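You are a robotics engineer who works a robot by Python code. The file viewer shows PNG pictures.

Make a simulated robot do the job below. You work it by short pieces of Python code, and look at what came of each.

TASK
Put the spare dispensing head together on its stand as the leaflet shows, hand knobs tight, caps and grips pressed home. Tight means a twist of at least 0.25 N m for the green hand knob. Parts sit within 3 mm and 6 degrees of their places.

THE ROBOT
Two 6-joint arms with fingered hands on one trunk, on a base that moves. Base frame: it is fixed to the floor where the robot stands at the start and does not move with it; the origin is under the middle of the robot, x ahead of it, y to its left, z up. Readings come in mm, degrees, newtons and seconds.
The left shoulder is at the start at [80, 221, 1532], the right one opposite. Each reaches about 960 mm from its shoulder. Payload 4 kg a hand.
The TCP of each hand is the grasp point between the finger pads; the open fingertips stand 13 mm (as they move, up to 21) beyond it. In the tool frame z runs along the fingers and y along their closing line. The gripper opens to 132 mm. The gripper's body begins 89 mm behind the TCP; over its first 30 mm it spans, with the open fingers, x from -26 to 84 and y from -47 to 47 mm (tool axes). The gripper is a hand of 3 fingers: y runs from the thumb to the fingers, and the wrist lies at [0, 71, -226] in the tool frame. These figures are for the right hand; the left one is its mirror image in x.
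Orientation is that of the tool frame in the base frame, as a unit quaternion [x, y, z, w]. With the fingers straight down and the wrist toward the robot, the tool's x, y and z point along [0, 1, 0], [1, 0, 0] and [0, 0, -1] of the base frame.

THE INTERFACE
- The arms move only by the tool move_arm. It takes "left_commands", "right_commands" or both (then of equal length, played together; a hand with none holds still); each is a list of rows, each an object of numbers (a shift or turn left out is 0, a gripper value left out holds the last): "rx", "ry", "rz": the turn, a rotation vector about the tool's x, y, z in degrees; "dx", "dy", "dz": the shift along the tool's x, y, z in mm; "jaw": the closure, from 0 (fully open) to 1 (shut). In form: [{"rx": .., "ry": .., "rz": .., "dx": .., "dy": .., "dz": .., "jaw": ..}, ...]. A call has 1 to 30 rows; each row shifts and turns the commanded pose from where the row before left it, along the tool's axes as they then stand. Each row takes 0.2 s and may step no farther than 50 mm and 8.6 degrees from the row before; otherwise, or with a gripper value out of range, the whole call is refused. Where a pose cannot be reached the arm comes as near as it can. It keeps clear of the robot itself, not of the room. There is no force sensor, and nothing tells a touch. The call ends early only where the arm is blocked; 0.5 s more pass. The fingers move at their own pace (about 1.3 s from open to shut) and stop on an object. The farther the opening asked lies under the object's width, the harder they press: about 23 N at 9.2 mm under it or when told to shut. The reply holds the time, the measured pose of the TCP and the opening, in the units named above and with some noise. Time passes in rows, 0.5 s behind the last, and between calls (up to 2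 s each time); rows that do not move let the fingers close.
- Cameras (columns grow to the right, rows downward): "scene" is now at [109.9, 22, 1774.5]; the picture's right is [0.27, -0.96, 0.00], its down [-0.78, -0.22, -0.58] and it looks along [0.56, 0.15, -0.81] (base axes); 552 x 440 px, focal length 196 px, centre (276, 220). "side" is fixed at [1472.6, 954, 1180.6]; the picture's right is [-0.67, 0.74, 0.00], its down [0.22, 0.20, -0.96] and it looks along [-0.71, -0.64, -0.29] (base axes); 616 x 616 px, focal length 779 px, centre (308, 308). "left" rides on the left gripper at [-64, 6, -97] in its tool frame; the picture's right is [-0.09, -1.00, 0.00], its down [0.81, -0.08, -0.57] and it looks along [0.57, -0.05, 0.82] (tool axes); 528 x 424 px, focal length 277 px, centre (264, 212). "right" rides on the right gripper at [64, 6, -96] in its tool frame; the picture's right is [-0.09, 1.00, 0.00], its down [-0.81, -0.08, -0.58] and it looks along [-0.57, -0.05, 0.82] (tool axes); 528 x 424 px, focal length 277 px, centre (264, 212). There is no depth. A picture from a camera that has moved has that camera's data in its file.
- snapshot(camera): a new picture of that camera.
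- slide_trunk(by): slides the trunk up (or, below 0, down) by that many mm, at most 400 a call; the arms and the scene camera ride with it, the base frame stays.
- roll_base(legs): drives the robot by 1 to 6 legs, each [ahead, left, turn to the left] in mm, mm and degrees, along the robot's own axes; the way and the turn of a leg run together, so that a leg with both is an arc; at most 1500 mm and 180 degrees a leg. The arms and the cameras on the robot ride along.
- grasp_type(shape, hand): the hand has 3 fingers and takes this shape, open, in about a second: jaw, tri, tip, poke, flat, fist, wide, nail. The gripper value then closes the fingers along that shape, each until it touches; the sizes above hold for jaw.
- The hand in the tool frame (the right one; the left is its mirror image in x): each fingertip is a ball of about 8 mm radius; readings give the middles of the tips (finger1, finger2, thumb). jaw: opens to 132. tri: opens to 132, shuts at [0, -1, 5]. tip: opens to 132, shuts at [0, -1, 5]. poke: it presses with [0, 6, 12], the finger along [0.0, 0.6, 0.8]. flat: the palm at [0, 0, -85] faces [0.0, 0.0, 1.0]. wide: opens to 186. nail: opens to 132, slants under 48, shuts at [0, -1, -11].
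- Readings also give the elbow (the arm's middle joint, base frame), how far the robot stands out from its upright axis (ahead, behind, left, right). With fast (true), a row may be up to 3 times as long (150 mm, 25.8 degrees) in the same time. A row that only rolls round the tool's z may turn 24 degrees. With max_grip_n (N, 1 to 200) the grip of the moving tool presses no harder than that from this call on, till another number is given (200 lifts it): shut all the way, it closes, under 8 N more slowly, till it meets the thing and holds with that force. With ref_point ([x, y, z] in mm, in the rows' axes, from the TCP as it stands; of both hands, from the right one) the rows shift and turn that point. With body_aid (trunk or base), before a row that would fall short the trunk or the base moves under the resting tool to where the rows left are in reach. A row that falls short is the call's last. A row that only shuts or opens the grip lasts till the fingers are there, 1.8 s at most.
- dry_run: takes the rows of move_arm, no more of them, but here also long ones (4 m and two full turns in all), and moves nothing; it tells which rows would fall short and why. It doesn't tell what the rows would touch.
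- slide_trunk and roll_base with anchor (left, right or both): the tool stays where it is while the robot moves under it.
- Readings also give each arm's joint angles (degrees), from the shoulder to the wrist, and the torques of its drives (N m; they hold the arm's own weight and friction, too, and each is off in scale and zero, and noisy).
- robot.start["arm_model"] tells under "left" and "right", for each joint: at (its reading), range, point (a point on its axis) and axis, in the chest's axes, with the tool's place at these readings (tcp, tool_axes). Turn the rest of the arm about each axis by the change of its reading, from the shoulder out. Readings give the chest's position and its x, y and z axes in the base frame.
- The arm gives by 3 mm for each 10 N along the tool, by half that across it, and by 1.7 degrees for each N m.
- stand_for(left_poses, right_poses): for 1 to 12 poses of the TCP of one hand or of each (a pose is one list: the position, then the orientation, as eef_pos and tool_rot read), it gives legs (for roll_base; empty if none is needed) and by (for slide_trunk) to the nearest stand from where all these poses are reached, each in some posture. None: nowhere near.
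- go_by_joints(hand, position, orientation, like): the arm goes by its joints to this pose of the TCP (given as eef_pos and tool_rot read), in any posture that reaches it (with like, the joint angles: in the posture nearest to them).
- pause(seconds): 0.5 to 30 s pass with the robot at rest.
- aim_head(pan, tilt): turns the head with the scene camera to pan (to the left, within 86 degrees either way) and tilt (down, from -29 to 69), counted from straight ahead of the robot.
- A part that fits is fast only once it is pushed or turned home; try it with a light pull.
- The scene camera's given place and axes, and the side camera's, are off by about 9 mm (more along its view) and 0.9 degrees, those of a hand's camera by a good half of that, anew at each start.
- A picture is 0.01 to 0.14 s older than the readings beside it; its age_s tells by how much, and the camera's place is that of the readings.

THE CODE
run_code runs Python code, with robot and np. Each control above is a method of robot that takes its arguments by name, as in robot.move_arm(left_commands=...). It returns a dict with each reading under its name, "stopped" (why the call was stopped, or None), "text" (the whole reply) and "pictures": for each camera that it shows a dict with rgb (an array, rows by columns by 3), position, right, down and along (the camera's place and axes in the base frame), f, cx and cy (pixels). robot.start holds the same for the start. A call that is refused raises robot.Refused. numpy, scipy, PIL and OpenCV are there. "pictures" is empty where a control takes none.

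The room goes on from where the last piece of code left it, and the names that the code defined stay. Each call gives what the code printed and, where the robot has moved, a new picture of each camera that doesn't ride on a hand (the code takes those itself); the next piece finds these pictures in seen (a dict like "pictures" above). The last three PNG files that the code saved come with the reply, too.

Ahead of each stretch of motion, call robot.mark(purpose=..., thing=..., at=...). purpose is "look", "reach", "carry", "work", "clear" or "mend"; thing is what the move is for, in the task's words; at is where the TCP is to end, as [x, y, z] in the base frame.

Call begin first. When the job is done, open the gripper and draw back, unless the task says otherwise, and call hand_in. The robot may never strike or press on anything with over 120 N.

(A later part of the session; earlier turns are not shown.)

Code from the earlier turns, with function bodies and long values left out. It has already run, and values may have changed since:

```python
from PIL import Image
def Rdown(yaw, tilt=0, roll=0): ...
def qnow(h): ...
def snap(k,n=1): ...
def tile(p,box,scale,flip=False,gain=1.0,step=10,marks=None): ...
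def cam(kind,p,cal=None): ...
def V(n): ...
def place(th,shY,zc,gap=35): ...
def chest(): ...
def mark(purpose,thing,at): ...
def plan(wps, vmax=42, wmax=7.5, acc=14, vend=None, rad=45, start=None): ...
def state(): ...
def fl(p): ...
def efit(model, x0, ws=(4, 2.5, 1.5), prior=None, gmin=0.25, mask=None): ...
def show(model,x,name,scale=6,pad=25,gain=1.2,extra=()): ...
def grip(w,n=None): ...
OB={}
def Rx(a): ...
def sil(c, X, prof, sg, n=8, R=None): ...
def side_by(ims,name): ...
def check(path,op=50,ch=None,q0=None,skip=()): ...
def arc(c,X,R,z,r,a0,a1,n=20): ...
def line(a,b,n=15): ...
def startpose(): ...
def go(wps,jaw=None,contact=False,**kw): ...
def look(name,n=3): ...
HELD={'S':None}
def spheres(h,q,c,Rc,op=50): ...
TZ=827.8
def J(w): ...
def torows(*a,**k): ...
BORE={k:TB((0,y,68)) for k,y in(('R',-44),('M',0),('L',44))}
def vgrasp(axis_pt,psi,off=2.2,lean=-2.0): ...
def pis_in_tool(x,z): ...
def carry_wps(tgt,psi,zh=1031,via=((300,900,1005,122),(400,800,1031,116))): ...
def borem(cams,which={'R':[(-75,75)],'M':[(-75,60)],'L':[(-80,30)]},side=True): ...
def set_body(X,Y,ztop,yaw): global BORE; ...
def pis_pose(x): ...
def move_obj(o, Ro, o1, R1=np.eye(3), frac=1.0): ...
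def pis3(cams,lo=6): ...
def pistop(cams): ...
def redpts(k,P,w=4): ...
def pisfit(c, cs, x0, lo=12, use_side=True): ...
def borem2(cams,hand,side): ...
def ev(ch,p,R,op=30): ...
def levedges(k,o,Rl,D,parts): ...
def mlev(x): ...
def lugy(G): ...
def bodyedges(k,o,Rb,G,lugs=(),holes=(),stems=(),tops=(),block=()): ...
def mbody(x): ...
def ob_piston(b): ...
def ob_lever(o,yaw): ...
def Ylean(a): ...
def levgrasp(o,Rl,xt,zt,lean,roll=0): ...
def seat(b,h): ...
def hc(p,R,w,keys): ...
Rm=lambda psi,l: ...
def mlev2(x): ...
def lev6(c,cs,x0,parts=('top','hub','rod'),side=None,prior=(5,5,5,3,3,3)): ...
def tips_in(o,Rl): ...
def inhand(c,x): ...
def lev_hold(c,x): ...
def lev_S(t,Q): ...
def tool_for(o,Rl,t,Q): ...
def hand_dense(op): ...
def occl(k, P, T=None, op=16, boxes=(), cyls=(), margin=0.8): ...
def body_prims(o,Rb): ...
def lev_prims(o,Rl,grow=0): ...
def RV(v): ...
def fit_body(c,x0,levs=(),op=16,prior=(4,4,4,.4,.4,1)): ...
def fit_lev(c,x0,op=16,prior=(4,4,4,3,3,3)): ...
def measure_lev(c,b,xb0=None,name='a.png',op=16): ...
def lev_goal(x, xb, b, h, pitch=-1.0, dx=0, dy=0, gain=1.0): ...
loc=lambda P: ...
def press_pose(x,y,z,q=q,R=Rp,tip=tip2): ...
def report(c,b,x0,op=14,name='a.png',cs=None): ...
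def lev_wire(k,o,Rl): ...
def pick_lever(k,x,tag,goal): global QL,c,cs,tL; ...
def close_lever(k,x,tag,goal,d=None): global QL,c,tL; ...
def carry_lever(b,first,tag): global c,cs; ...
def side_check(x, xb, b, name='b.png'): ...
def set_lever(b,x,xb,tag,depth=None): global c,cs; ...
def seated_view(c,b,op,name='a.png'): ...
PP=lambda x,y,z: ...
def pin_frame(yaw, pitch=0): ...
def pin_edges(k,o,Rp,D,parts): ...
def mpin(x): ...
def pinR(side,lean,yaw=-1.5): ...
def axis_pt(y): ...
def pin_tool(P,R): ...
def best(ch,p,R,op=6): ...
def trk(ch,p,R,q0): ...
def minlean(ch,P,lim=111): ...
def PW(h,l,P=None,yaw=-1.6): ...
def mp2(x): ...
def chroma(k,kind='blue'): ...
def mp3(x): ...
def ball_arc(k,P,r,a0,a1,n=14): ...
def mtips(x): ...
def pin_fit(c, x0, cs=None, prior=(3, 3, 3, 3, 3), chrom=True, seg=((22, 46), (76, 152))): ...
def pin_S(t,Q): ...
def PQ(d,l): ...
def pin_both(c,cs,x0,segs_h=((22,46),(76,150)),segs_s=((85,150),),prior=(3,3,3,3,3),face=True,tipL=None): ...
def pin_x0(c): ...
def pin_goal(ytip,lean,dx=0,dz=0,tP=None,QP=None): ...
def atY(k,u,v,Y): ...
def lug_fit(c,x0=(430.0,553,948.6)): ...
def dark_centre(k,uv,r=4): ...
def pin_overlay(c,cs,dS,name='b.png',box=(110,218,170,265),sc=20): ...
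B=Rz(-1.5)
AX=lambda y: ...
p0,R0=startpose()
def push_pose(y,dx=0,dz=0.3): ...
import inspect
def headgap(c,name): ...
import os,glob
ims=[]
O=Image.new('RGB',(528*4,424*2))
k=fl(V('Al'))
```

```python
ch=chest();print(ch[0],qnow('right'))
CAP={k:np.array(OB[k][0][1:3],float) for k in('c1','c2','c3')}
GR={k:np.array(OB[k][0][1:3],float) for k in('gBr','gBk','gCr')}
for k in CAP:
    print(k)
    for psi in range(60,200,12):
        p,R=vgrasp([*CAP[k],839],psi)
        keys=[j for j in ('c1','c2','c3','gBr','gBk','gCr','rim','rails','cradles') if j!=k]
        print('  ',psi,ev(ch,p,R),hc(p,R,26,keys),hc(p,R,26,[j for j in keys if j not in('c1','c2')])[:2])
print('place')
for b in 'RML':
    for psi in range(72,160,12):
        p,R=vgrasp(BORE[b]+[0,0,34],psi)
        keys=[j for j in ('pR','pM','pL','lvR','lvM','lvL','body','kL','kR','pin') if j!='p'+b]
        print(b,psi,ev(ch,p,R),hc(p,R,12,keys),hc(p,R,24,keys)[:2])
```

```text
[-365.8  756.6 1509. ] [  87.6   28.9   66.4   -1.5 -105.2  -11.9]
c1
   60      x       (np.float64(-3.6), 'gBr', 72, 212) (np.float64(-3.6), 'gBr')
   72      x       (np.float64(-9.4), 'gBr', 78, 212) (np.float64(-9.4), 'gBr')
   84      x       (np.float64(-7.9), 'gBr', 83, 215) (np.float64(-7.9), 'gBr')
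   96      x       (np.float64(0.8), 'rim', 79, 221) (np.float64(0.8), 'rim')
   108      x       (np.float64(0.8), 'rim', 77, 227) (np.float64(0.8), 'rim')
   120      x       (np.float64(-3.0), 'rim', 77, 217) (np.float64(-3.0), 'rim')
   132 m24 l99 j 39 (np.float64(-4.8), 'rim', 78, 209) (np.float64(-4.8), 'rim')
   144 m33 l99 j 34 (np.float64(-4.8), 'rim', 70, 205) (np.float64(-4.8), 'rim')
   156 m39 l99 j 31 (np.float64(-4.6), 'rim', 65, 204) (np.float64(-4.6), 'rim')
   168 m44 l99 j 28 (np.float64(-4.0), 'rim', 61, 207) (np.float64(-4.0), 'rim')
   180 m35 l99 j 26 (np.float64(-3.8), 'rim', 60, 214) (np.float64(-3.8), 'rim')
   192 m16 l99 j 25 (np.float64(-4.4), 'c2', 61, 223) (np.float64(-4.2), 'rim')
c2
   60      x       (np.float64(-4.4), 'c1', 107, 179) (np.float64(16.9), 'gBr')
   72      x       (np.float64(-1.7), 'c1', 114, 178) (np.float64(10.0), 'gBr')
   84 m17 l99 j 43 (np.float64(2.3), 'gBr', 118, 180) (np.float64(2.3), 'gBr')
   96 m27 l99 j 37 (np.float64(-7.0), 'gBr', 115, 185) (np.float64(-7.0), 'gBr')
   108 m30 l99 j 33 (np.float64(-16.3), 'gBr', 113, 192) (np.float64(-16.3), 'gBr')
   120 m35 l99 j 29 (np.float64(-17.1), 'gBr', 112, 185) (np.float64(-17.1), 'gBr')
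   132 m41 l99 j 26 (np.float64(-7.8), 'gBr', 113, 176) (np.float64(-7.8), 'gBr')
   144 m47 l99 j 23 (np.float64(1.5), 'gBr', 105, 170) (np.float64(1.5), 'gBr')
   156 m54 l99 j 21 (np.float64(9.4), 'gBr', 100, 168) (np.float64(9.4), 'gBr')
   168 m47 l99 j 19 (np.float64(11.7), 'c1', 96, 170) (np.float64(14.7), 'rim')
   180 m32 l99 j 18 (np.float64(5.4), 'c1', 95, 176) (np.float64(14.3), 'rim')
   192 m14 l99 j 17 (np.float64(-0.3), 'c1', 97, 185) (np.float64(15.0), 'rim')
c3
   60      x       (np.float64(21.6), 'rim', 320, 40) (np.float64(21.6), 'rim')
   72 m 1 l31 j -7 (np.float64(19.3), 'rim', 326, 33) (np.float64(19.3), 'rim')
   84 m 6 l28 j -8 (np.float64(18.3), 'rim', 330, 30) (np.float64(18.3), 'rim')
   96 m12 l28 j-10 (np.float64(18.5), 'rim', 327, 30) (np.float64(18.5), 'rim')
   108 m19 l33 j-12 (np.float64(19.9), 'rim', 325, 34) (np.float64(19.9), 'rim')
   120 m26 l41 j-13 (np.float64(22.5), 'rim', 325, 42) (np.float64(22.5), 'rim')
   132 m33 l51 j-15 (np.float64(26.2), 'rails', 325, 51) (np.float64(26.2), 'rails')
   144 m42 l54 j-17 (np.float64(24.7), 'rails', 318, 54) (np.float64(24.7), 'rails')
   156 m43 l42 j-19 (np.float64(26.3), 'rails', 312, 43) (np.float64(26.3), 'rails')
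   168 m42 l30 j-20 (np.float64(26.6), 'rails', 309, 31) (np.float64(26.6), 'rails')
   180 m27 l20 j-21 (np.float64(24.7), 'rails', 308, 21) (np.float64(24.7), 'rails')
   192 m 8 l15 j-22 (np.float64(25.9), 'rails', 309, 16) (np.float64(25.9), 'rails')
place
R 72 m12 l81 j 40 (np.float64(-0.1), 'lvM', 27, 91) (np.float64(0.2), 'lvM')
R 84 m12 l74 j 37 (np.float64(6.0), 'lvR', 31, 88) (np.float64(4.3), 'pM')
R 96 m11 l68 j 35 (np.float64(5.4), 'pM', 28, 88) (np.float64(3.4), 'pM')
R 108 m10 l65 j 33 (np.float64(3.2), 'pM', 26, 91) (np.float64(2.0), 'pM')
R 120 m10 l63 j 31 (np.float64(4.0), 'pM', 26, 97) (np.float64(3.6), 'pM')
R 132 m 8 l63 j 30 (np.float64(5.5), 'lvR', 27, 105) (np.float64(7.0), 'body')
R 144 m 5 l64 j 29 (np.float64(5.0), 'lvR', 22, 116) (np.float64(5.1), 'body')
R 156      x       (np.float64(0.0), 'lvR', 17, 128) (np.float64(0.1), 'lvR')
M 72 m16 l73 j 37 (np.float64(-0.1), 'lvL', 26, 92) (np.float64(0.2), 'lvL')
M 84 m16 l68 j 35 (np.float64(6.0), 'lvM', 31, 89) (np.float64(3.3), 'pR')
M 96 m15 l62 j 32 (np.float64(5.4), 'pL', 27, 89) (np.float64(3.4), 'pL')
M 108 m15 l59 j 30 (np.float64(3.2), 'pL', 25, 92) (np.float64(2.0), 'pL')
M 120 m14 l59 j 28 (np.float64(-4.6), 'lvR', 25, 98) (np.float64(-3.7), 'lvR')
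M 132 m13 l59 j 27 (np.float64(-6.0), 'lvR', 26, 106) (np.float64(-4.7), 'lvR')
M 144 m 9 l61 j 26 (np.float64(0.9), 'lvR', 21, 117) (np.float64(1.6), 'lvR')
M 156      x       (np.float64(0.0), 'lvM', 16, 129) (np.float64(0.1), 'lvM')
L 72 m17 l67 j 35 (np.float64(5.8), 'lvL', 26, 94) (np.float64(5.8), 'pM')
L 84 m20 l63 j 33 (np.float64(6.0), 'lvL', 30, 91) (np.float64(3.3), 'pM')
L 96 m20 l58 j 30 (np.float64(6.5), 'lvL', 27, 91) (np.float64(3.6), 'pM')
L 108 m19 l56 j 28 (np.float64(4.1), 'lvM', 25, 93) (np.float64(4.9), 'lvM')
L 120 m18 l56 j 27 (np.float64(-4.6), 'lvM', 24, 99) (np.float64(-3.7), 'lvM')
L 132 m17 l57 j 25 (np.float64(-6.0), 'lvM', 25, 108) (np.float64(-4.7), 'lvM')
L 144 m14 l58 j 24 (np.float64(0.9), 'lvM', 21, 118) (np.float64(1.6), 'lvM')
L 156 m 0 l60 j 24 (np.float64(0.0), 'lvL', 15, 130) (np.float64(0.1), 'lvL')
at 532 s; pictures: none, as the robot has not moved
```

```python
poses={'c1':vgrasp([*CAP['c1'],840],110),'c2':vgrasp([*CAP['c2'],840],162),'c3':vgrasp([*CAP['c3'],840],135),
 'capR':vgrasp(BORE['R']+[0,0,52],92),'capL':vgrasp(BORE['L']+[0,0,33],92),'gCr':vgrasp([*GR['gCr'],868],150),
 'grR':(seat('R',115),Rm(95,8)),'grR0':(seat('R',85),Rm(95,8)),'grL':(seat('L',115),Rm(95,8))}
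print(' '*12,'  '.join('%-12s'%k for k in poses))
for shY in(770,800,830,860):
    for zc in(1440,1475,1510,1550):
        ch_=place(75,shY,zc,42);print(shY,zc,'  ','  '.join(ev(ch_,*v) for v in poses.values()))
print(place(75,770,1509,42)[0])
```

```text
c1            c2            c3            capR          capL          gCr           grR           grR0          grL         
770 1440    m25 l99 j 39  m46 l99 j 19  m26 l51 j-16  m12 l37 j 37  m19 l22 j 33  m38 l45 j 12  m13 l57 j 39  m13 l44 j 38  m19 l49 j 36
770 1475    m18 l99 j 46  m50 l99 j 19  m31 l51 j-16  m12 l57 j 37  m20 l43 j 32  m41 l46 j 12  m13 l76 j 38  m13 l64 j 37  m21 l67 j 34
770 1510         x        m54 l99 j 21  m35 l51 j-15  m12 l80 j 36  m20 l62 j 32  m44 l47 j 13  m13 l96 j 37  m13 l86 j 36  m21 l87 j 33
770 1550         x        m42 l99 j 25  m40 l51 j-13  m12 l89 j 37  m20 l86 j 32  m46 l49 j 14  m13 l99 j 36  m13 l99 j 36  m21 l99 j 32
800 1440    m24 l99 j 34  m43 l99 j 16  m30 l51 j-18  m 9 l41 j 39  m17 l24 j 34  m34 l49 j 11  m10 l62 j 41  m10 l49 j 40  m18 l51 j 37
800 1475    m31 l99 j 38  m46 l99 j 17  m34 l51 j-18  m 9 l62 j 39  m17 l45 j 33  m37 l50 j 11  m10 l81 j 39  m10 l69 j 38  m18 l70 j 35
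800 1510         x        m50 l99 j 18  m39 l51 j-17  m 9 l85 j 38  m17 l65 j 33  m40 l51 j 12  m10 l99 j 38  m10 l91 j 38  m18 l90 j 34
800 1550         x        m48 l99 j 21  m44 l51 j-16  m 9 l89 j 39  m17 l89 j 34  m42 l52 j 13  m10 l99 j 38  m10 l99 j 38  m18 l99 j 33
830 1440    m24 l99 j 31  m39 l99 j 14  m30 l51 j-20  m 7 l47 j 42  m14 l26 j 36  m30 l53 j 10  m 7 l68 j 43  m 7 l55 j 42  m15 l54 j 38
830 1475    m30 l99 j 33  m42 l99 j 14  m36 l51 j-20  m 7 l69 j 41  m14 l48 j 35  m33 l53 j 10  m 7 l87 j 42  m 7 l75 j 41  m15 l73 j 37
830 1510    m25 l99 j 39  m46 l99 j 15  m43 l51 j-19  m 7 l89 j 41  m14 l68 j 35  m36 l54 j 11  m 7 l99 j 41  m 7 l97 j 40  m15 l93 j 35
830 1550         x        m52 l99 j 18  m47 l51 j-18  m 7 l89 j 42  m14 l90 j 36  m38 l56 j 12  m 7 l99 j 40  m 7 l99 j 41  m15 l99 j 34
860 1440    m24 l99 j 28  m36 l99 j 12  m29 l51 j-22  m 4 l55 j 44  m12 l30 j 37  m27 l57 j 10  m 5 l75 j 45  m 5 l62 j 44  m13 l58 j 40
860 1475    m29 l99 j 30  m39 l99 j 12  m35 l51 j-22  m 4 l77 j 44  m12 l51 j 37  m29 l57 j 10  m 5 l94 j 44  m 5 l83 j 43  m13 l77 j 38
860 1510    m35 l99 j 33  m42 l99 j 13  m42 l51 j-21  m 4 l89 j 44  m12 l73 j 37  m32 l58 j 10  m 5 l99 j 43  m 5 l99 j 43  m13 l97 j 37
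860 1550         x        m47 l99 j 16  m46 l51 j-19  m 4 l89 j 47  m12 l90 j 38  m34 l59 j 12  m 5 l99 j 43  m 5 l99 j 44  m13 l99 j 36
[-370.9  752.2 1509. ]
at 532 s; pictures: none, as the robot has not moved
```

```python
pb,_=push_pose(102,0,1.5)
pg,Rg=vgrasp([*CAP['c3'],839.5],126)
w1=[(pb,R0),(pb-R0[:,2]*32+[0,22,0],R0)]
w2=[(np.array([398,765,995.]),Ylean(32)@Rdown(32)),(np.array([345,855,975.]),Ylean(18)@Rdown(78)),(np.array([200,895,925.]),Rdown(120)@Rx(-2)),(pg+[0,0,26],Rg)]
st=startpose();path=plan(w1+w2,start=st);print(len(path),check(path,0));print(check(path[5:],28,q0=check.tr[4,:6]))
print(robot.dry_run(right_commands=torows(*st,path)[:30])['text'])
for p,R in path[:8]:print(p,hc(p,R,0,['kL','body','pin','lvL']))
```

```text
23 {'n': 23, 'err': 0.0, 'margin': 2, 'wall': 9, 'leaf': 31, 'q': array([ 41., -15., 105., -38., -88., -92.]), 'near': {'kL': 6.1, 'pin': 1.5}}
{'n': 18, 'err': 0.0, 'margin': 3, 'wall': 59, 'leaf': 31, 'q': array([ 41., -15., 105., -38., -88., -92.]), 'near': {}}
every row is in reach
right fingertips at the last pose, as now bent (base frame): [[766.0, 441.0, 868.0], [789.0, 434.0, 868.0], [776.0, 431.0, 869.0]]
[464.2 660.4 962.4] (np.float64(1.5), 'pin', 9, 110)
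[455.7 678.5 977.5] (np.float64(18.3), 'kL', 18, 101)
[442.6 697.4 991. ] (np.float64(32.7), 'kL', 31, 86)
[431.6 714.1 992. ] (np.float64(39.9), 'kL', 42, 74)
[420.6 730.7 993. ] (np.float64(48.7), 'kL', 53, 63)
[409.6 747.4 994. ] (np.float64(61.0), 'kL', 66, 52)
[399.3 763.3 993.9] (np.float64(74.5), 'kL', 78, 42)
[390.4 777.9 992.1] (np.float64(87.2), 'kL', 87, 37)
at 532 s; pictures: scene, side
```

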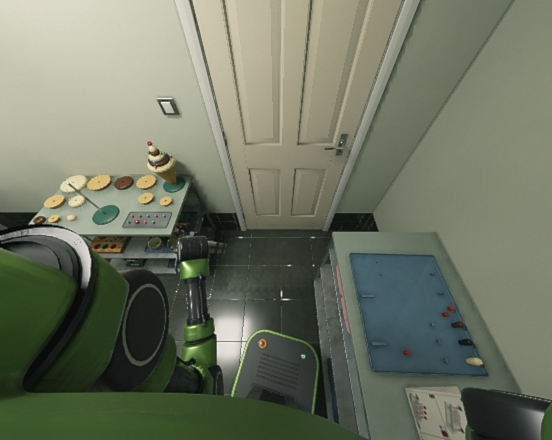

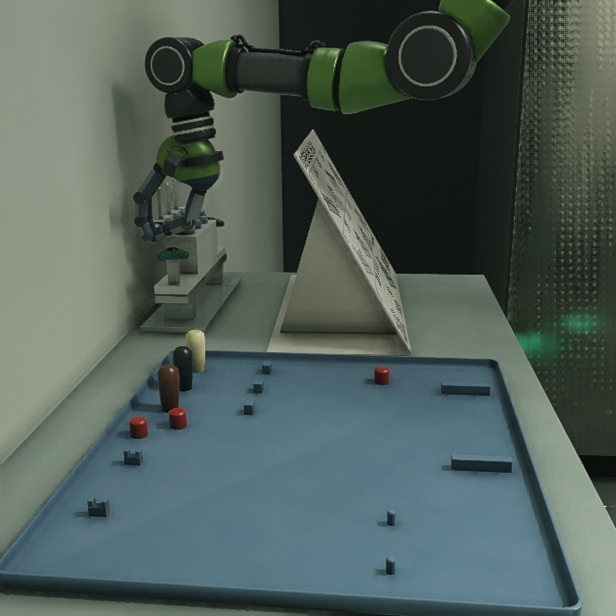

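```python
check(path,0);print(check.tr[:,:8].round())
w2=[(np.array([398,765,995.]),Ylean(34)@Rdown(32)),(np.array([345,855,975.]),Ylean(24)@Rdown(80)),(np.array([200,895,925.]),Ylean(6)@Rdown(122)@Rx(-2)),(pg+[0,0,26],Rg)]
path=plan(w1+w2,start=st);print(len(path),check(path,0));print(check.tr[:,7].round())
```

```text
[[  87.   29.   67.   -2. -106.  -11.    0.    9.]
 [  85.   26.   73.   -1. -109.   -9.    0.    6.]
 [  83.   24.   80.   -3. -113.  -10.    0.    2.]
 [  80.   21.   84.   -8. -113.  -15.    0.    2.]
 [  78.   19.   87.  -12. -112.  -20.    0.    3.]
 [  75.   16.   91.  -17. -112.  -25.    0.    3.]
 [  72.   14.   93.  -21. -110.  -29.    0.    5.]
 [  69.   13.   94.  -24. -111.  -35.    0.    4.]
 [  67.   13.   94.  -28. -110.  -40.    0.    5.]
 [  65.   12.   94.  -31. -110.  -46.    0.    5.]
 [  62.   12.   94.  -34. -109.  -51.    0.    6.]
 [  60.   11.   94.  -37. -109.  -56.    0.    6.]
 [  57.   11.   94.  -40. -108.  -61.    0.    7.]
 [  55.    9.   95.  -41. -106.  -66.    0.    9.]
 [  54.    7.   97.  -41. -105.  -72.    0.   10.]
 [  52.    4.   99.  -41. -103.  -77.    0.   12.]
 [  51.    1.  101.  -41. -102.  -83.    0.   13.]
 [  49.   -1.  103.  -40. -100.  -88.    0.   15.]
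 [  47.   -3.  104.  -39.  -99.  -92.    0.   16.]
 [  45.   -6.  105.  -38.  -97.  -96.    0.   18.]
 [  43.  -11.  106.  -38.  -93.  -94.    0.   22.]
 [  42.  -14.  106.  -38.  -90.  -93.    0.   25.]
 [  41.  -15.  105.  -38.  -88.  -92.    0.   27.]]
23 {'n': 23, 'err': 0.0, 'margin': 3, 'wall': 9, 'leaf': 25, 'q': array([ 41., -15., 105., -38., -88., -92.]), 'near': {'kL': 6.1, 'pin': 1.7}}
[ 9.  6.  3.  3.  4.  5.  6.  7.  7.  8. 10. 11. 12. 14. 15. 17. 18. 20. 21. 23. 24. 26. 27.]
at 532 s; pictures: none, as the robot has not moved
```

```python
w1=[(pb,R0),(pb-R0[:,2]*30+[0,24,-4],pinR(4,34))]
w2=[(np.array([405,765,988.]),Ylean(35)@Rdown(34)),(np.array([350,855,970.]),Ylean(23)@Rdown(80)),(np.array([200,895,920.]),Ylean(5)@Rdown(122)@Rx(-2)),(pg+[0,0,26],Rg)]
path=plan(w1+w2,start=st);c_=check(path,0);print(len(path),c_)
assert c_['margin']>=5
mark('reach','red cap',pg)
r=go(w1+w2,jaw=lambda n:[1.0]*5+[J(28)]*(n-5),op=0,max_grip_n=8)
c=look('c3h');cs=cam('side',snap('side',4))
tile(fl(c),(150,60,400,300),4,gain=1.2,step=20).save('a.png')
```

```text
22 {'n': 22, 'err': 0.0, 'margin': 7, 'wall': 9, 'leaf': 32, 'q': array([ 41., -15., 105., -38., -88., -92.]), 'near': {'kL': 6.0, 'pin': 2.0}}
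{'n': 22, 'err': 0.0, 'margin': 7, 'wall': 9, 'leaf': 32, 'q': array([ 41., -15., 105., -38., -88., -92.]), 'near': {'kL': 6.0, 'pin': 2.0}}
tcp [136.6 879.9 871.9] yaw/tilt/roll [125.9  -1.3   1.8] w 27.9 tips [[12.5, 22.4, 4.9], [-11.9, 21.5, 4.8], [0.2, -23.6, 3.7]] err [0.3 2.2 1.9] [ 0.2  0.1 -0.1]
sensed - aim [0.6 1.6 1.2]
at 537 s; pictures: scene, side, a.png
```

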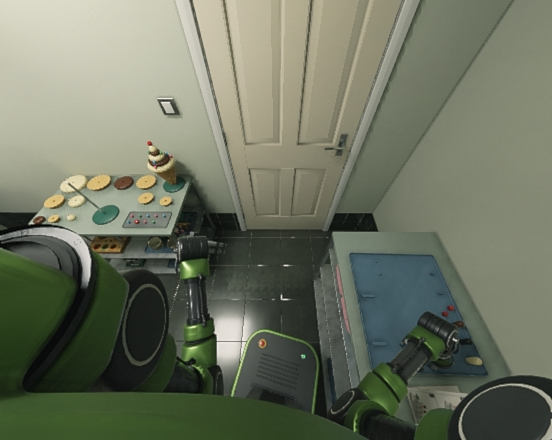

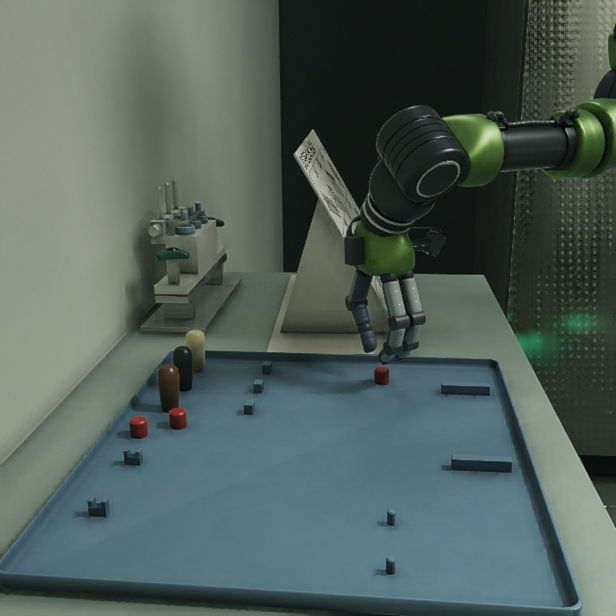

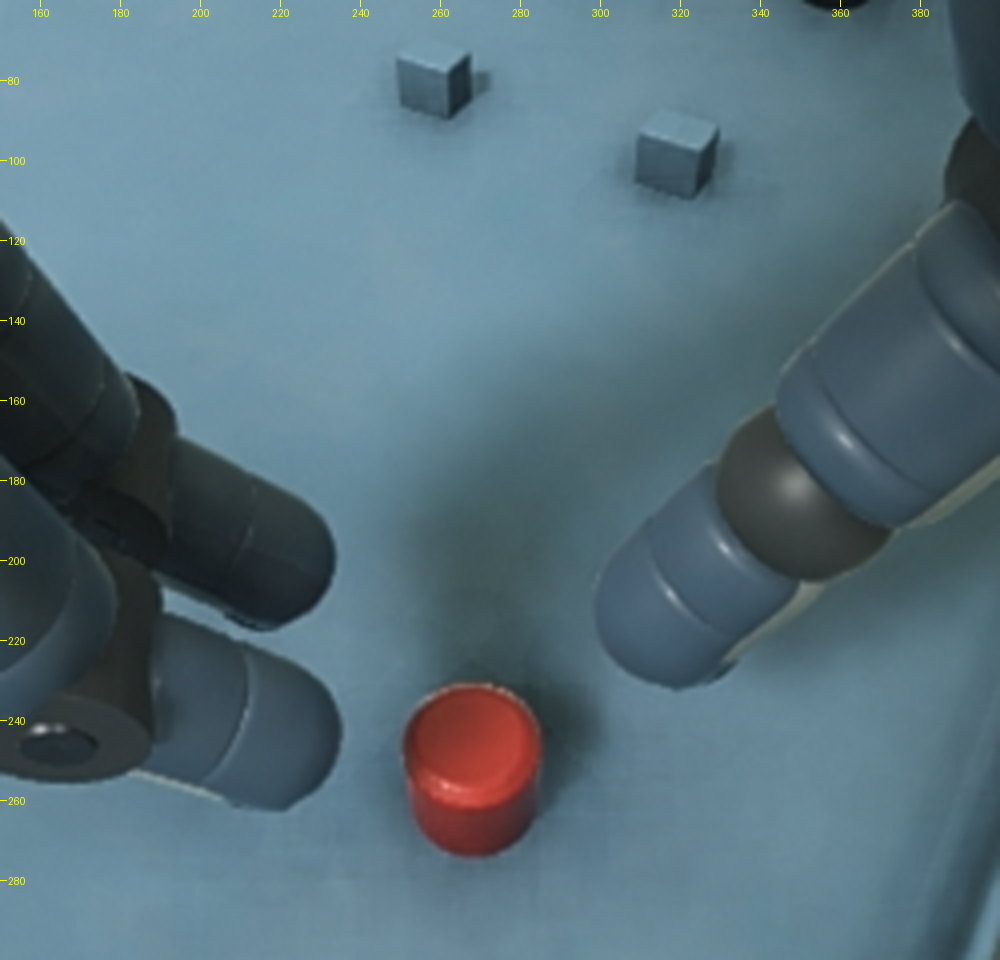

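```python
def capedges(k,o,R,r,h,chf=1.4,rt=None):
    o=np.array(o,float);I=R
    M=[(k,sil(k,o,((1,r),(h-chf-0.5,r)),sg,n=8,R=R)) for sg in(-1,1)]
    if k['rgb'].shape[1]==528:
        M+=[(k,arc(k,o,I,0.0,r,-70,70,16)),(k,arc(k,o,I,h,r-chf,140,220,10)),(k,arc(k,o,I,h-chf,r,95,125,5)),(k,arc(k,o,I,h-chf,r,235,265,5))]
    else:
        M+=[(k,arc(k,o,I,0.0,r,-55,55,8)),(k,arc(k,o,I,h,r-chf,125,235,8))]
    return M
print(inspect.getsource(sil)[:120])
kr=chroma(c,'red');ks=chroma(cs,'red')
m=lambda x:capedges(c,[x[0],x[1],TZ],np.eye(3),x[2],x[3])
x=efit(m,[135,880,8.7,16],ws=(6,4,2.5,1.5),prior=[5,5,1,2]);print(x,efit.info)
m2=lambda x:capedges(cs,[x[0],x[1],x[4]],np.eye(3),x[2],x[3])
x2=efit(m2,[*x,TZ],ws=(3,2,1.2),prior=[5,.3,1,2,3]);print(x2,efit.info)
show(lambda y:m(x)+m2(x2),x,'a.png',scale=10,pad=12)
```

```text
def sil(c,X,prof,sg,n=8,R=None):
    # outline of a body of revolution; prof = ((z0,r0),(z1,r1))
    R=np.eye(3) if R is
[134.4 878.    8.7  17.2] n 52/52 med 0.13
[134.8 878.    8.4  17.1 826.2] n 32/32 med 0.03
at 537 s; pictures: a.png
```

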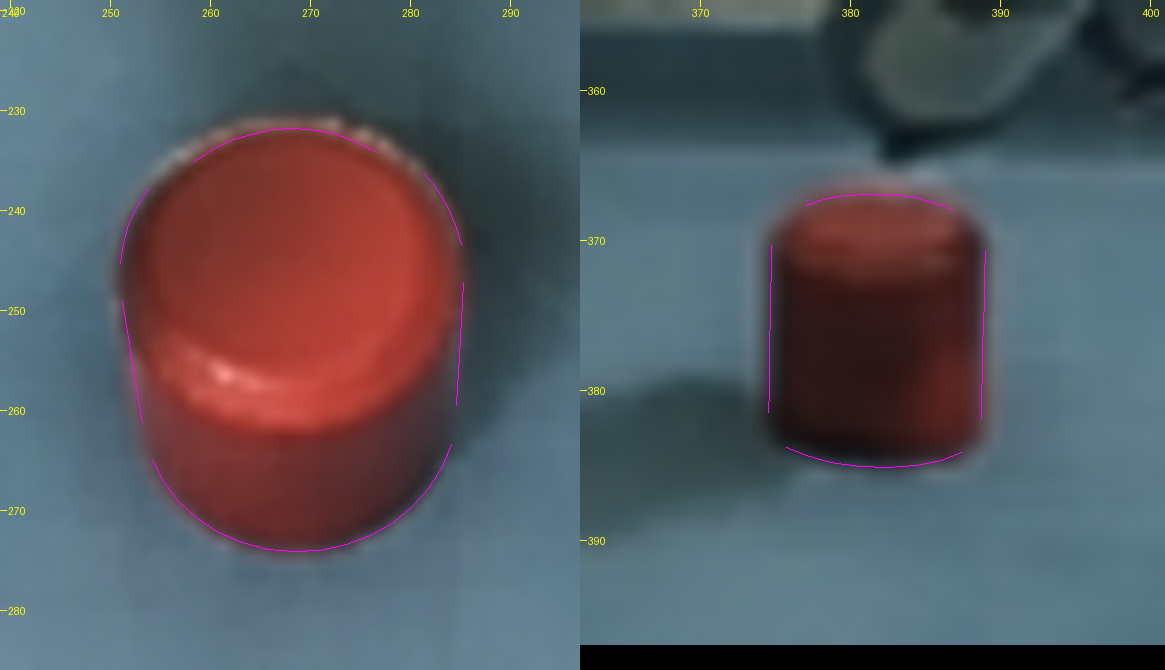

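```python
CAP['c3']=np.array([134.5,878.0])
pg,Rg=vgrasp([*CAP['c3'],838.8],126)
mark('reach','red cap',pg)
r=go([(pg,Rg)],jaw=J(22),vmax=14,op=28,skip=('c3',))
c=look('c3g')
m=lambda x:capedges(c,[x[0],x[1],x[2]],np.eye(3),8.75,17.6,1.8)
mask=lambda k,P:occl(k,P,c['tool'],22,[],[])
x=efit(m,[*CAP['c3'],TZ],ws=(4,2.5,1.5),prior=[3,3,1.0],mask=mask);print(x,efit.info)
p,R=startpose();print('cap in tool',R.T@(x+[0,0,11]-p))
show(m,x,'a.png',scale=8,pad=30)
```

```text
{'n': 3, 'err': 0.0, 'margin': 27, 'wall': 325, 'leaf': 43, 'q': array([ 41., -15., 100., -38., -85., -89.]), 'near': {'floor': 2.1}}
tcp [136.5 876.1 844.4] yaw/tilt/roll [125.9  -1.3   1.8] w 22.5 tips [[12.7, 18.8, 5.3], [-12.5, 19.8, 4.9], [-0.4, -20.3, 4.3]] err [0.6 0.1 1.1] [ 0.2  0.1 -0.1]
sensed - aim [0.5 0.  1.5]
[134.1 877.8 829.3] n 52/52 med 0.15
cap in tool [0.7 2.5 4. ]
at 538 s; pictures: scene, side, a.png
```

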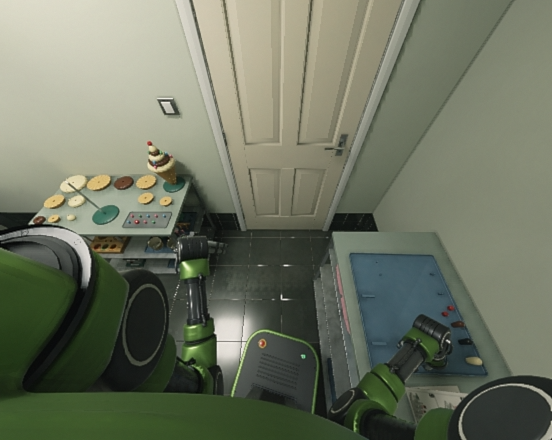

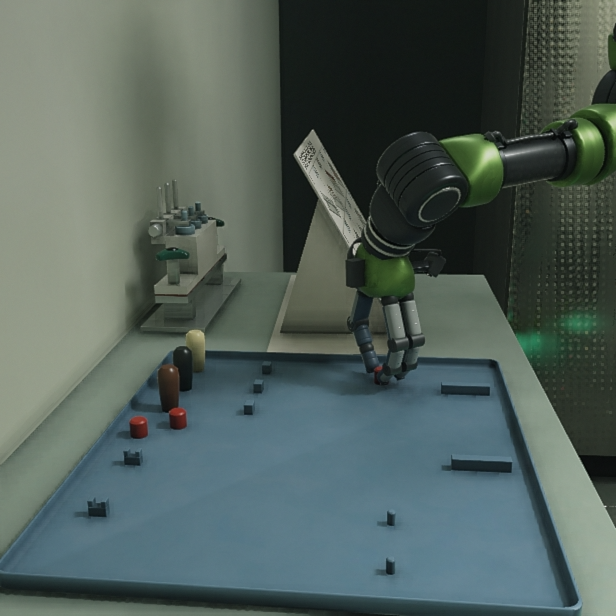

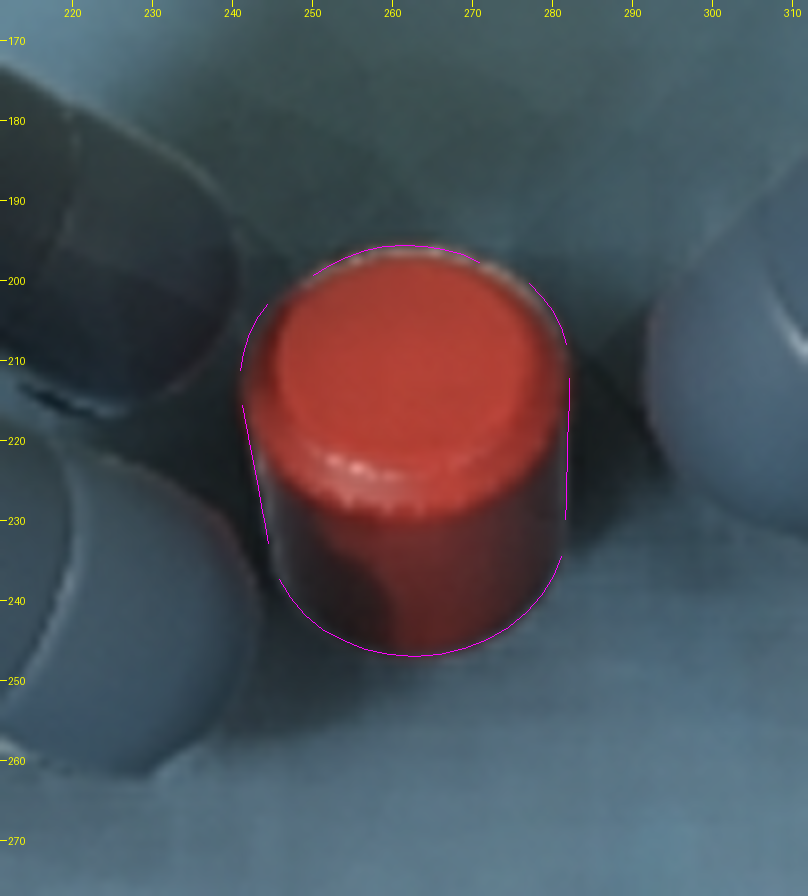

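```python
grip(7.5,8)
c=look('c3c')
def capfit(c,o0,R0_=np.eye(3),op=12,prior=(2,2,1.0,4,4),r=8.9,h=17.9,ws=(4,2.5,1.5),extra=(),B_=(),Cy=()):
    def m(x):
        Rc=RV([x[3],x[4],0])@R0_;o=np.array(x[:3])-Rc[:,2]*9;M=capedges(c,o,Rc,r,h,1.8)
        M+=[(c,arc(c,o,Rc,h-2.1,r,-60,60,12))]
        for k in extra:M+=capedges(k,o,Rc,r,h,1.8)
        return M
    mask=lambda k,P:occl(k,P,c['tool'],op,list(B_),list(Cy))
    x=efit(m,[*(np.array(o0)+R0_[:,2]*9),0,0],ws=ws,prior=list(prior),mask=mask,gmin=0.15)
    Rc=RV([x[3],x[4],0])@R0_
    return np.array(x[:3])-Rc[:,2]*9,Rc,x,(lambda y:[(k,P[mask(k,P)]) for k,P in m(y) if mask(k,P).sum()>1])
o,Rc,x,m=capfit(c,[134.3,877.9,828.3]);print(o,x[3:],efit.info)
p,R=startpose();print('cap bottom in tool',R.T@(o-p))
show(m,x,'a.png',scale=8,pad=30)
```

```text
grip: tcp [136.3 876.1 844.2] yaw/tilt/roll [125.9  -1.3   1.8] w 13.2 tips [[12.5, 12.4, 4.5], [-12.4, 13.8, 4.3], [-0.1, -13.9, 3.2]] None
[134.9 877.8 827.2] [-2.4  0.2] n 51/64 med 0.26
cap bottom in tool [ 0.1  1.6 17.1]
at 540 s; pictures: scene, side, a.png
```

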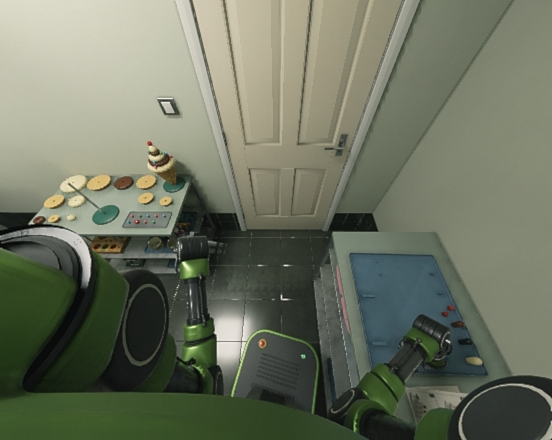

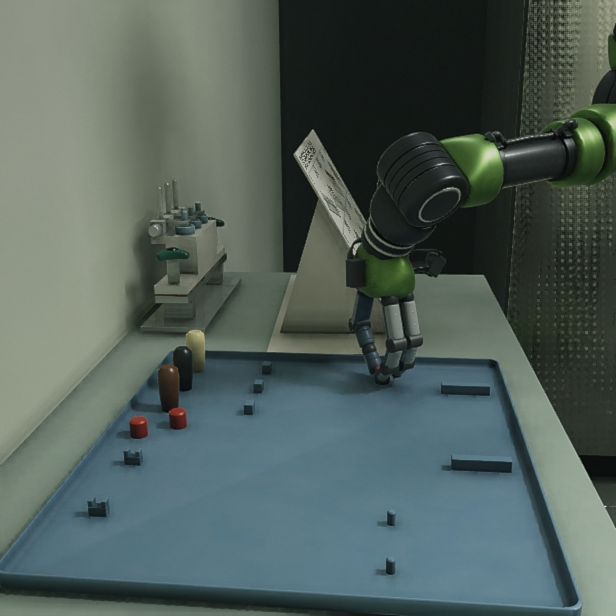

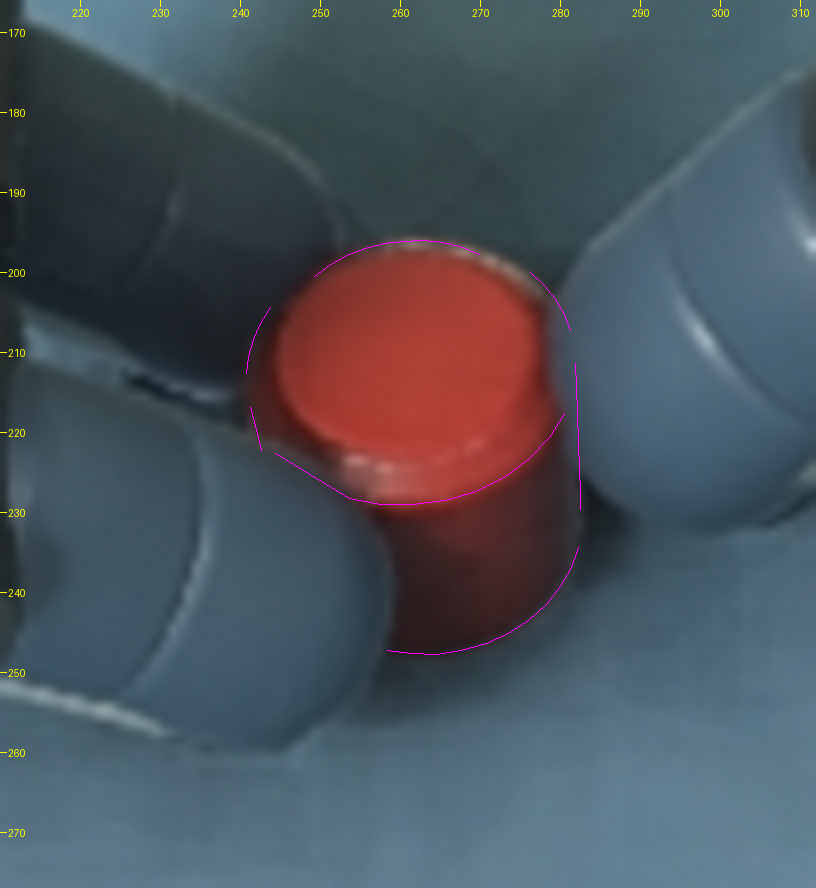

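```python
p,R=startpose()
mark('carry','red cap',BORE['R']+[0,0,54])
r=go([(p+[0,0,22],R)],vmax=10,acc=6,op=13,skip=('c3',));OB.pop('c3')
c=look('c3l');cs=cam('side',snap('side',4))
o,Rc,x,m=capfit(c,o+[0,0,22.8]);print(o,x[3:],efit.info)
p,R=startpose();print('cap bottom in tool',R.T@(o-p),state())
side_by([tile(fl(V(n)),(215,170,310,270),6,gain=1.3) for n in('c3c','c3l')]+[tile(cs,(355,320,415,390),8,gain=1.3)],'a.png')
```

```text
{'n': 4, 'err': 0.0, 'margin': 27, 'wall': 325, 'leaf': 43, 'q': array([ 42., -15., 104., -38., -88., -92.]), 'near': {'floor': 7.3}}
tcp [134.1 876.6 866.5] yaw/tilt/roll [125.9  -1.3   1.8] w 12.4 tips [[12.5, 12.4, 4.5], [-12.4, 13.8, 4.3], [-0.1, -13.9, 3.2]] err [-2.1  0.5  0.3] [ 0.1  0.  -0.1]
sensed - aim [-2.5  0.6 -0.4]
[133.7 879.8 846.7] [0.6 3.3] n 48/64 med 0.26
cap bottom in tool [-1.1  2.6 19.4] tcp [134.1 876.6 866.5] yaw/tilt/roll [125.9  -1.3   1.8] w 12.4 tips [[12.5, 12.4, 4.5], [-12.4, 13.8, 4.3], [-0.1, -13.9, 3.2]]
at 541 s; pictures: scene, side, a.png
```

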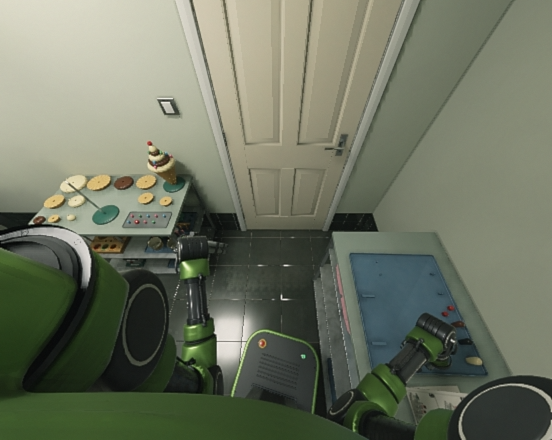

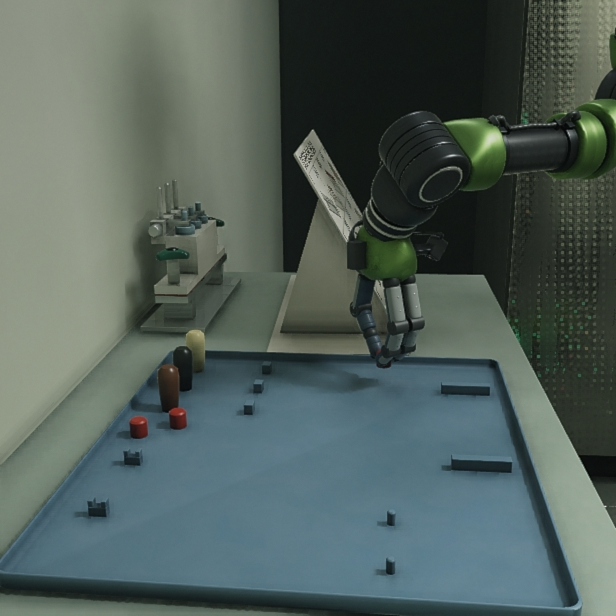

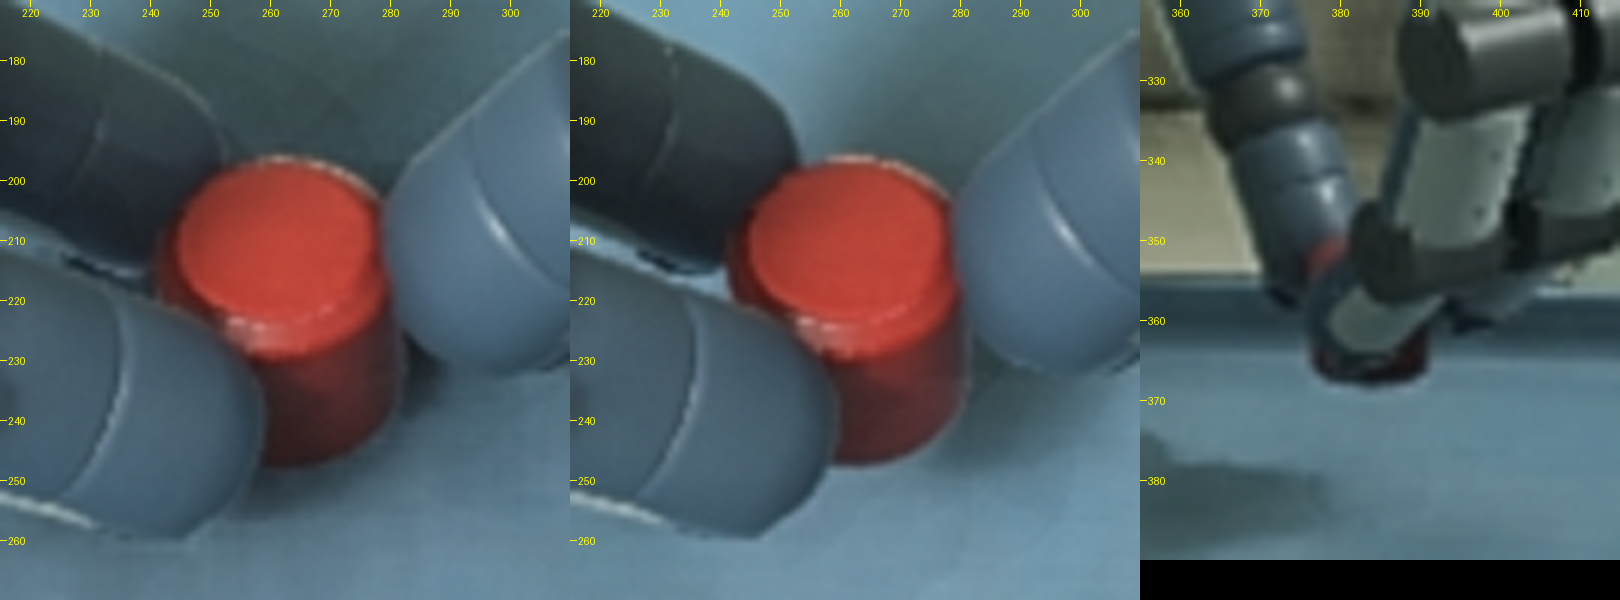

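```python
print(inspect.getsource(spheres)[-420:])
CT=np.array([0.2,1.7,16.3])      # cap bottom centre in the tool frame
CR=Rg.T.copy()                   # cap axes in the tool frame
def cap_pose(b,h,psi=92,d=(0,0,0)):
    R=Rdown(psi)@Rx(-2);return BORE[b]+[0,0,34.4+h]+np.array(d)-R@CT,R
HELD['S']=np.array([[0.2,1.7,7.5,9.0],[0.2,1.7,12.3,4.0]])
ph,Rh=cap_pose('R',7)
wps=[(np.array([215,890,915.]),Ylean(2)@Rdown(122)@Rx(-2)),(np.array([375,850,985.]),Ylean(8)@Rdown(104)@Rx(-2)),(np.array([415,700,1020.]),Ylean(3)@Rdown(95)@Rx(-2)),(ph+[-2,22,14],Rh),(ph,Rh)]
st=startpose();path=plan(wps,start=st,vmax=40,acc=10,vend=8);print(len(path),check(path,13),check.tr[:,7].round())
```

```text
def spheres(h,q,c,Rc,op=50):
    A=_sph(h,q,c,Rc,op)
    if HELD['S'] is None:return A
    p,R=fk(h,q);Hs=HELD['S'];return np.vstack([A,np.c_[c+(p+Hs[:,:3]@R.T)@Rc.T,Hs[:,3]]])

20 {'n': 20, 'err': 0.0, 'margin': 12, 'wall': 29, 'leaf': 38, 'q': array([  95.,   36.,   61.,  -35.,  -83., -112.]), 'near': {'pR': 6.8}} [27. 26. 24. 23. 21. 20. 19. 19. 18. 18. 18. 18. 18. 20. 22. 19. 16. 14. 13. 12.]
at 541 s; pictures: none, as the robot has not moved
```

```python
mark('carry','red cap',ph)
r=go(wps,vmax=40,acc=10,vend=8,op=13)
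c=look('cR1');cs=cam('side',snap('side',4))
side_by([tile(fl(c),(150,100,370,340),4,gain=1.3,step=20),tile(cs,(150,150,240,250),8,gain=1.3)],'a.png')
```

```text
{'n': 20, 'err': 0.0, 'margin': 12, 'wall': 29, 'leaf': 38, 'q': array([  95.,   36.,   61.,  -35.,  -83., -112.]), 'near': {'pR': 6.8}}
tcp [ 429.8  507.8 1006.8] yaw/tilt/roll [91.9  0.1  1.8] w 12.3 tips [[12.5, 12.4, 4.5], [-12.4, 13.8, 4.3], [-0.1, -13.9, 3.2]] err [0.7 1.1 0.8] [-0.2 -0.2 -0.1]
sensed - aim [0.9 0.2 0.8]
at 546 s; pictures: scene, side, a.png
```

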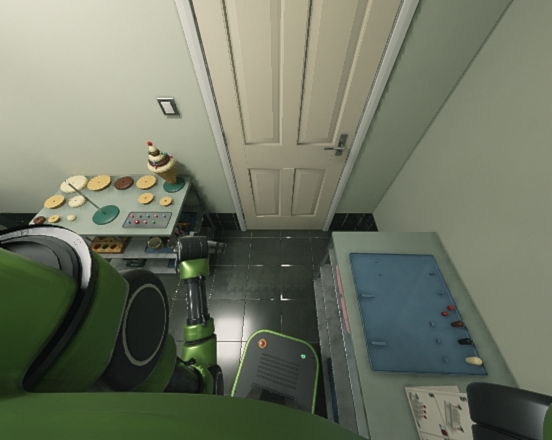

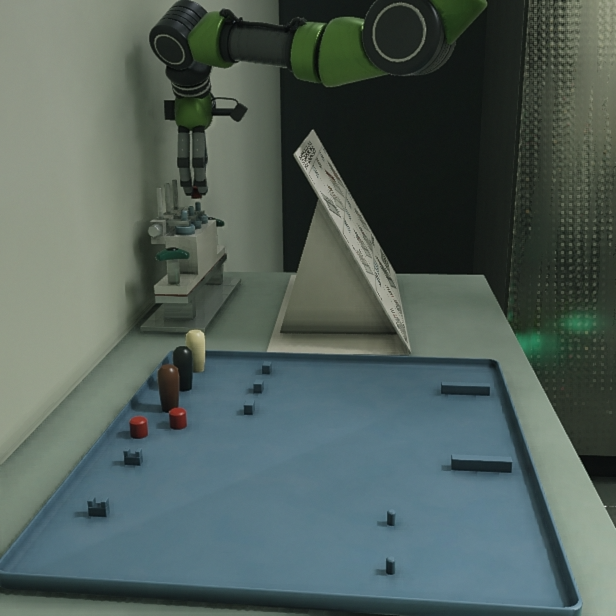

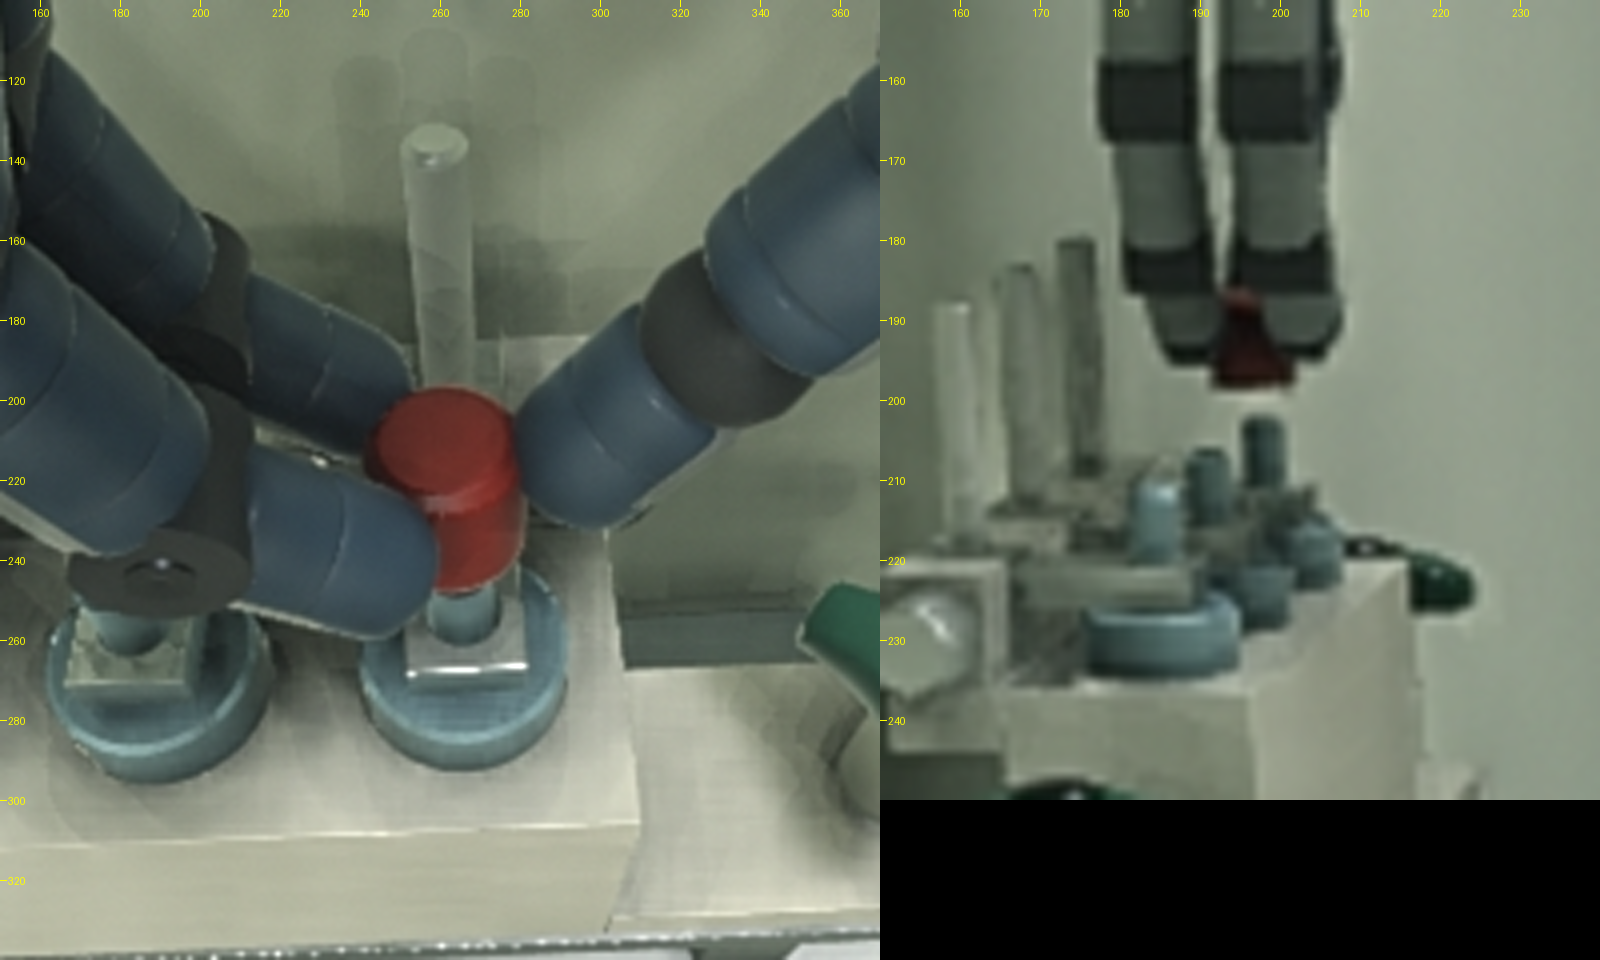

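```python
def stemfit(c,b,op=12,capo=None):
    j='RML'.index(b)-1
    def m(x):
        o=np.array(x[:3]);I=np.eye(3);T=lambda P:np.asarray(P,float)@B.T+o
        M=[(c,sil(c,o,((20.3,4.45),(31,4.45)),sg,n=8)) for sg in(-1,1)]
        M+=[(c,arc(c,o,I,0,15.0,-65,65,20)),(c,arc(c,o,I,11.7,15.0,75,130,8)),(c,arc(c,o,I,11.7,15.0,230,285,8))]
        M+=[(c,sil(c,o,((1,15),(10.5,15)),sg,n=5)) for sg in(-1,1)]
        M+=[(c,T(line((-23.6,-30,0) if j>-1 else (-23.6,-22,0),(-23.6,30 if j<1 else 22,0),16)))]
        for dj in(-1,1):
            if abs(j+dj)<=1:M+=[(c,arc(c,T((0,44*dj,0)),I,0,15.0,-65,65,20))]
        if j!=0:M+=[(c,T(line((-22,24*j,0),(15,24*j,0),10)))]
        return M
    Cy=[] if capo is None else [(capo,9.2,0,18)]
    mask=lambda k,P:occl(k,P,c['tool'],op,[],Cy)
    x=efit(m,BORE[b],ws=(4,2.5,1.5,1.2),prior=[3,3,2],mask=mask,gmin=0.15)
    return x,(lambda y:[(k,P[mask(k,P)]) for k,P in m(y) if mask(k,P).sum()>1])
def side_rel(cs,o,top,r=8.9,rs=4.45,hs=9,hc_=3.5):
    # offset of the held part's bottom from the stem's top, across the side camera's view and in height
    d=np.array(top)-cs['position'];d[2]=0;d/=np.linalg.norm(d);e=np.array([-d[1],d[0],0]);e*=np.sign(e[0]);I=np.eye(3)
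    ms=lambda x:[(cs,sil(cs,top+e*x[0]+[0,0,x[1]],((-hs,rs),(-1.5,rs)),sg,n=8)) for sg in(-1,1)]+[(cs,arc(cs,top+e*x[0]+[0,0,x[1]],I,0,rs-0.9,140,220,6))]
    xs=efit(ms,[0,0],ws=(2.5,1.5,1),prior=[3,3],gmin=0.12);i1=efit.info
    mc=lambda x:[(cs,sil(cs,o+e*x[0]+[0,0,x[1]],((0.8,r),(hc_,r)),sg,n=5)) for sg in(-1,1)]+[(cs,arc(cs,o+e*x[0]+[0,0,x[1]],I,0,r,-50,50,8))]
    xc=efit(mc,xs,ws=(2.5,1.5,1),prior=[3,3],gmin=0.12)
    rel=(o+e*xc[0]+[0,0,xc[1]])-(top+e*xs[0]+[0,0,xs[1]])
    print('side: across',round(rel@e,2),'up',round(rel[2],2),'e',e.round(2).tolist(),i1,efit.info)
    return rel@e,rel[2],e,ms(xs)+mc(xc)
p,R=startpose();o0=p+R@CT
o,Rc,x,m=capfit(c,o0,R@CR,prior=(1,1,0.5,3,3));print('cap',o,x[3:],efit.info,'tool',R.T@(o-p))
xb,mb=stemfit(c,'R',capo=o);print('bore',xb,efit.info)
top=xb+[0,0,34.4];print('hand: cap - stem top',o-top,' nominal',o0-top)
a,u,e,Ms=side_rel(cs,o,top);print((o-top)@e)
show(lambda y:m(x)+mb(xb)+Ms,x,'a.png',scale=8,pad=10)
```

```text
cap [432.1 509.  985.7] [-1.   2.6] n 45/64 med 0.29 tool [-2.4  1.4 21. ]
bore [429.2 509.2 947.5] n 95/108 med 0.22
hand: cap - stem top [ 2.9 -0.2  3.8]  nominal [ 0.4 -0.2  8.5]
side: across 1.6 up 7.46 e [0.98, 0.22, 0.0] n 22/22 med 0.10 n 18/18 med 0.18
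2.8255948608802477
at 546 s; pictures: a.png
```

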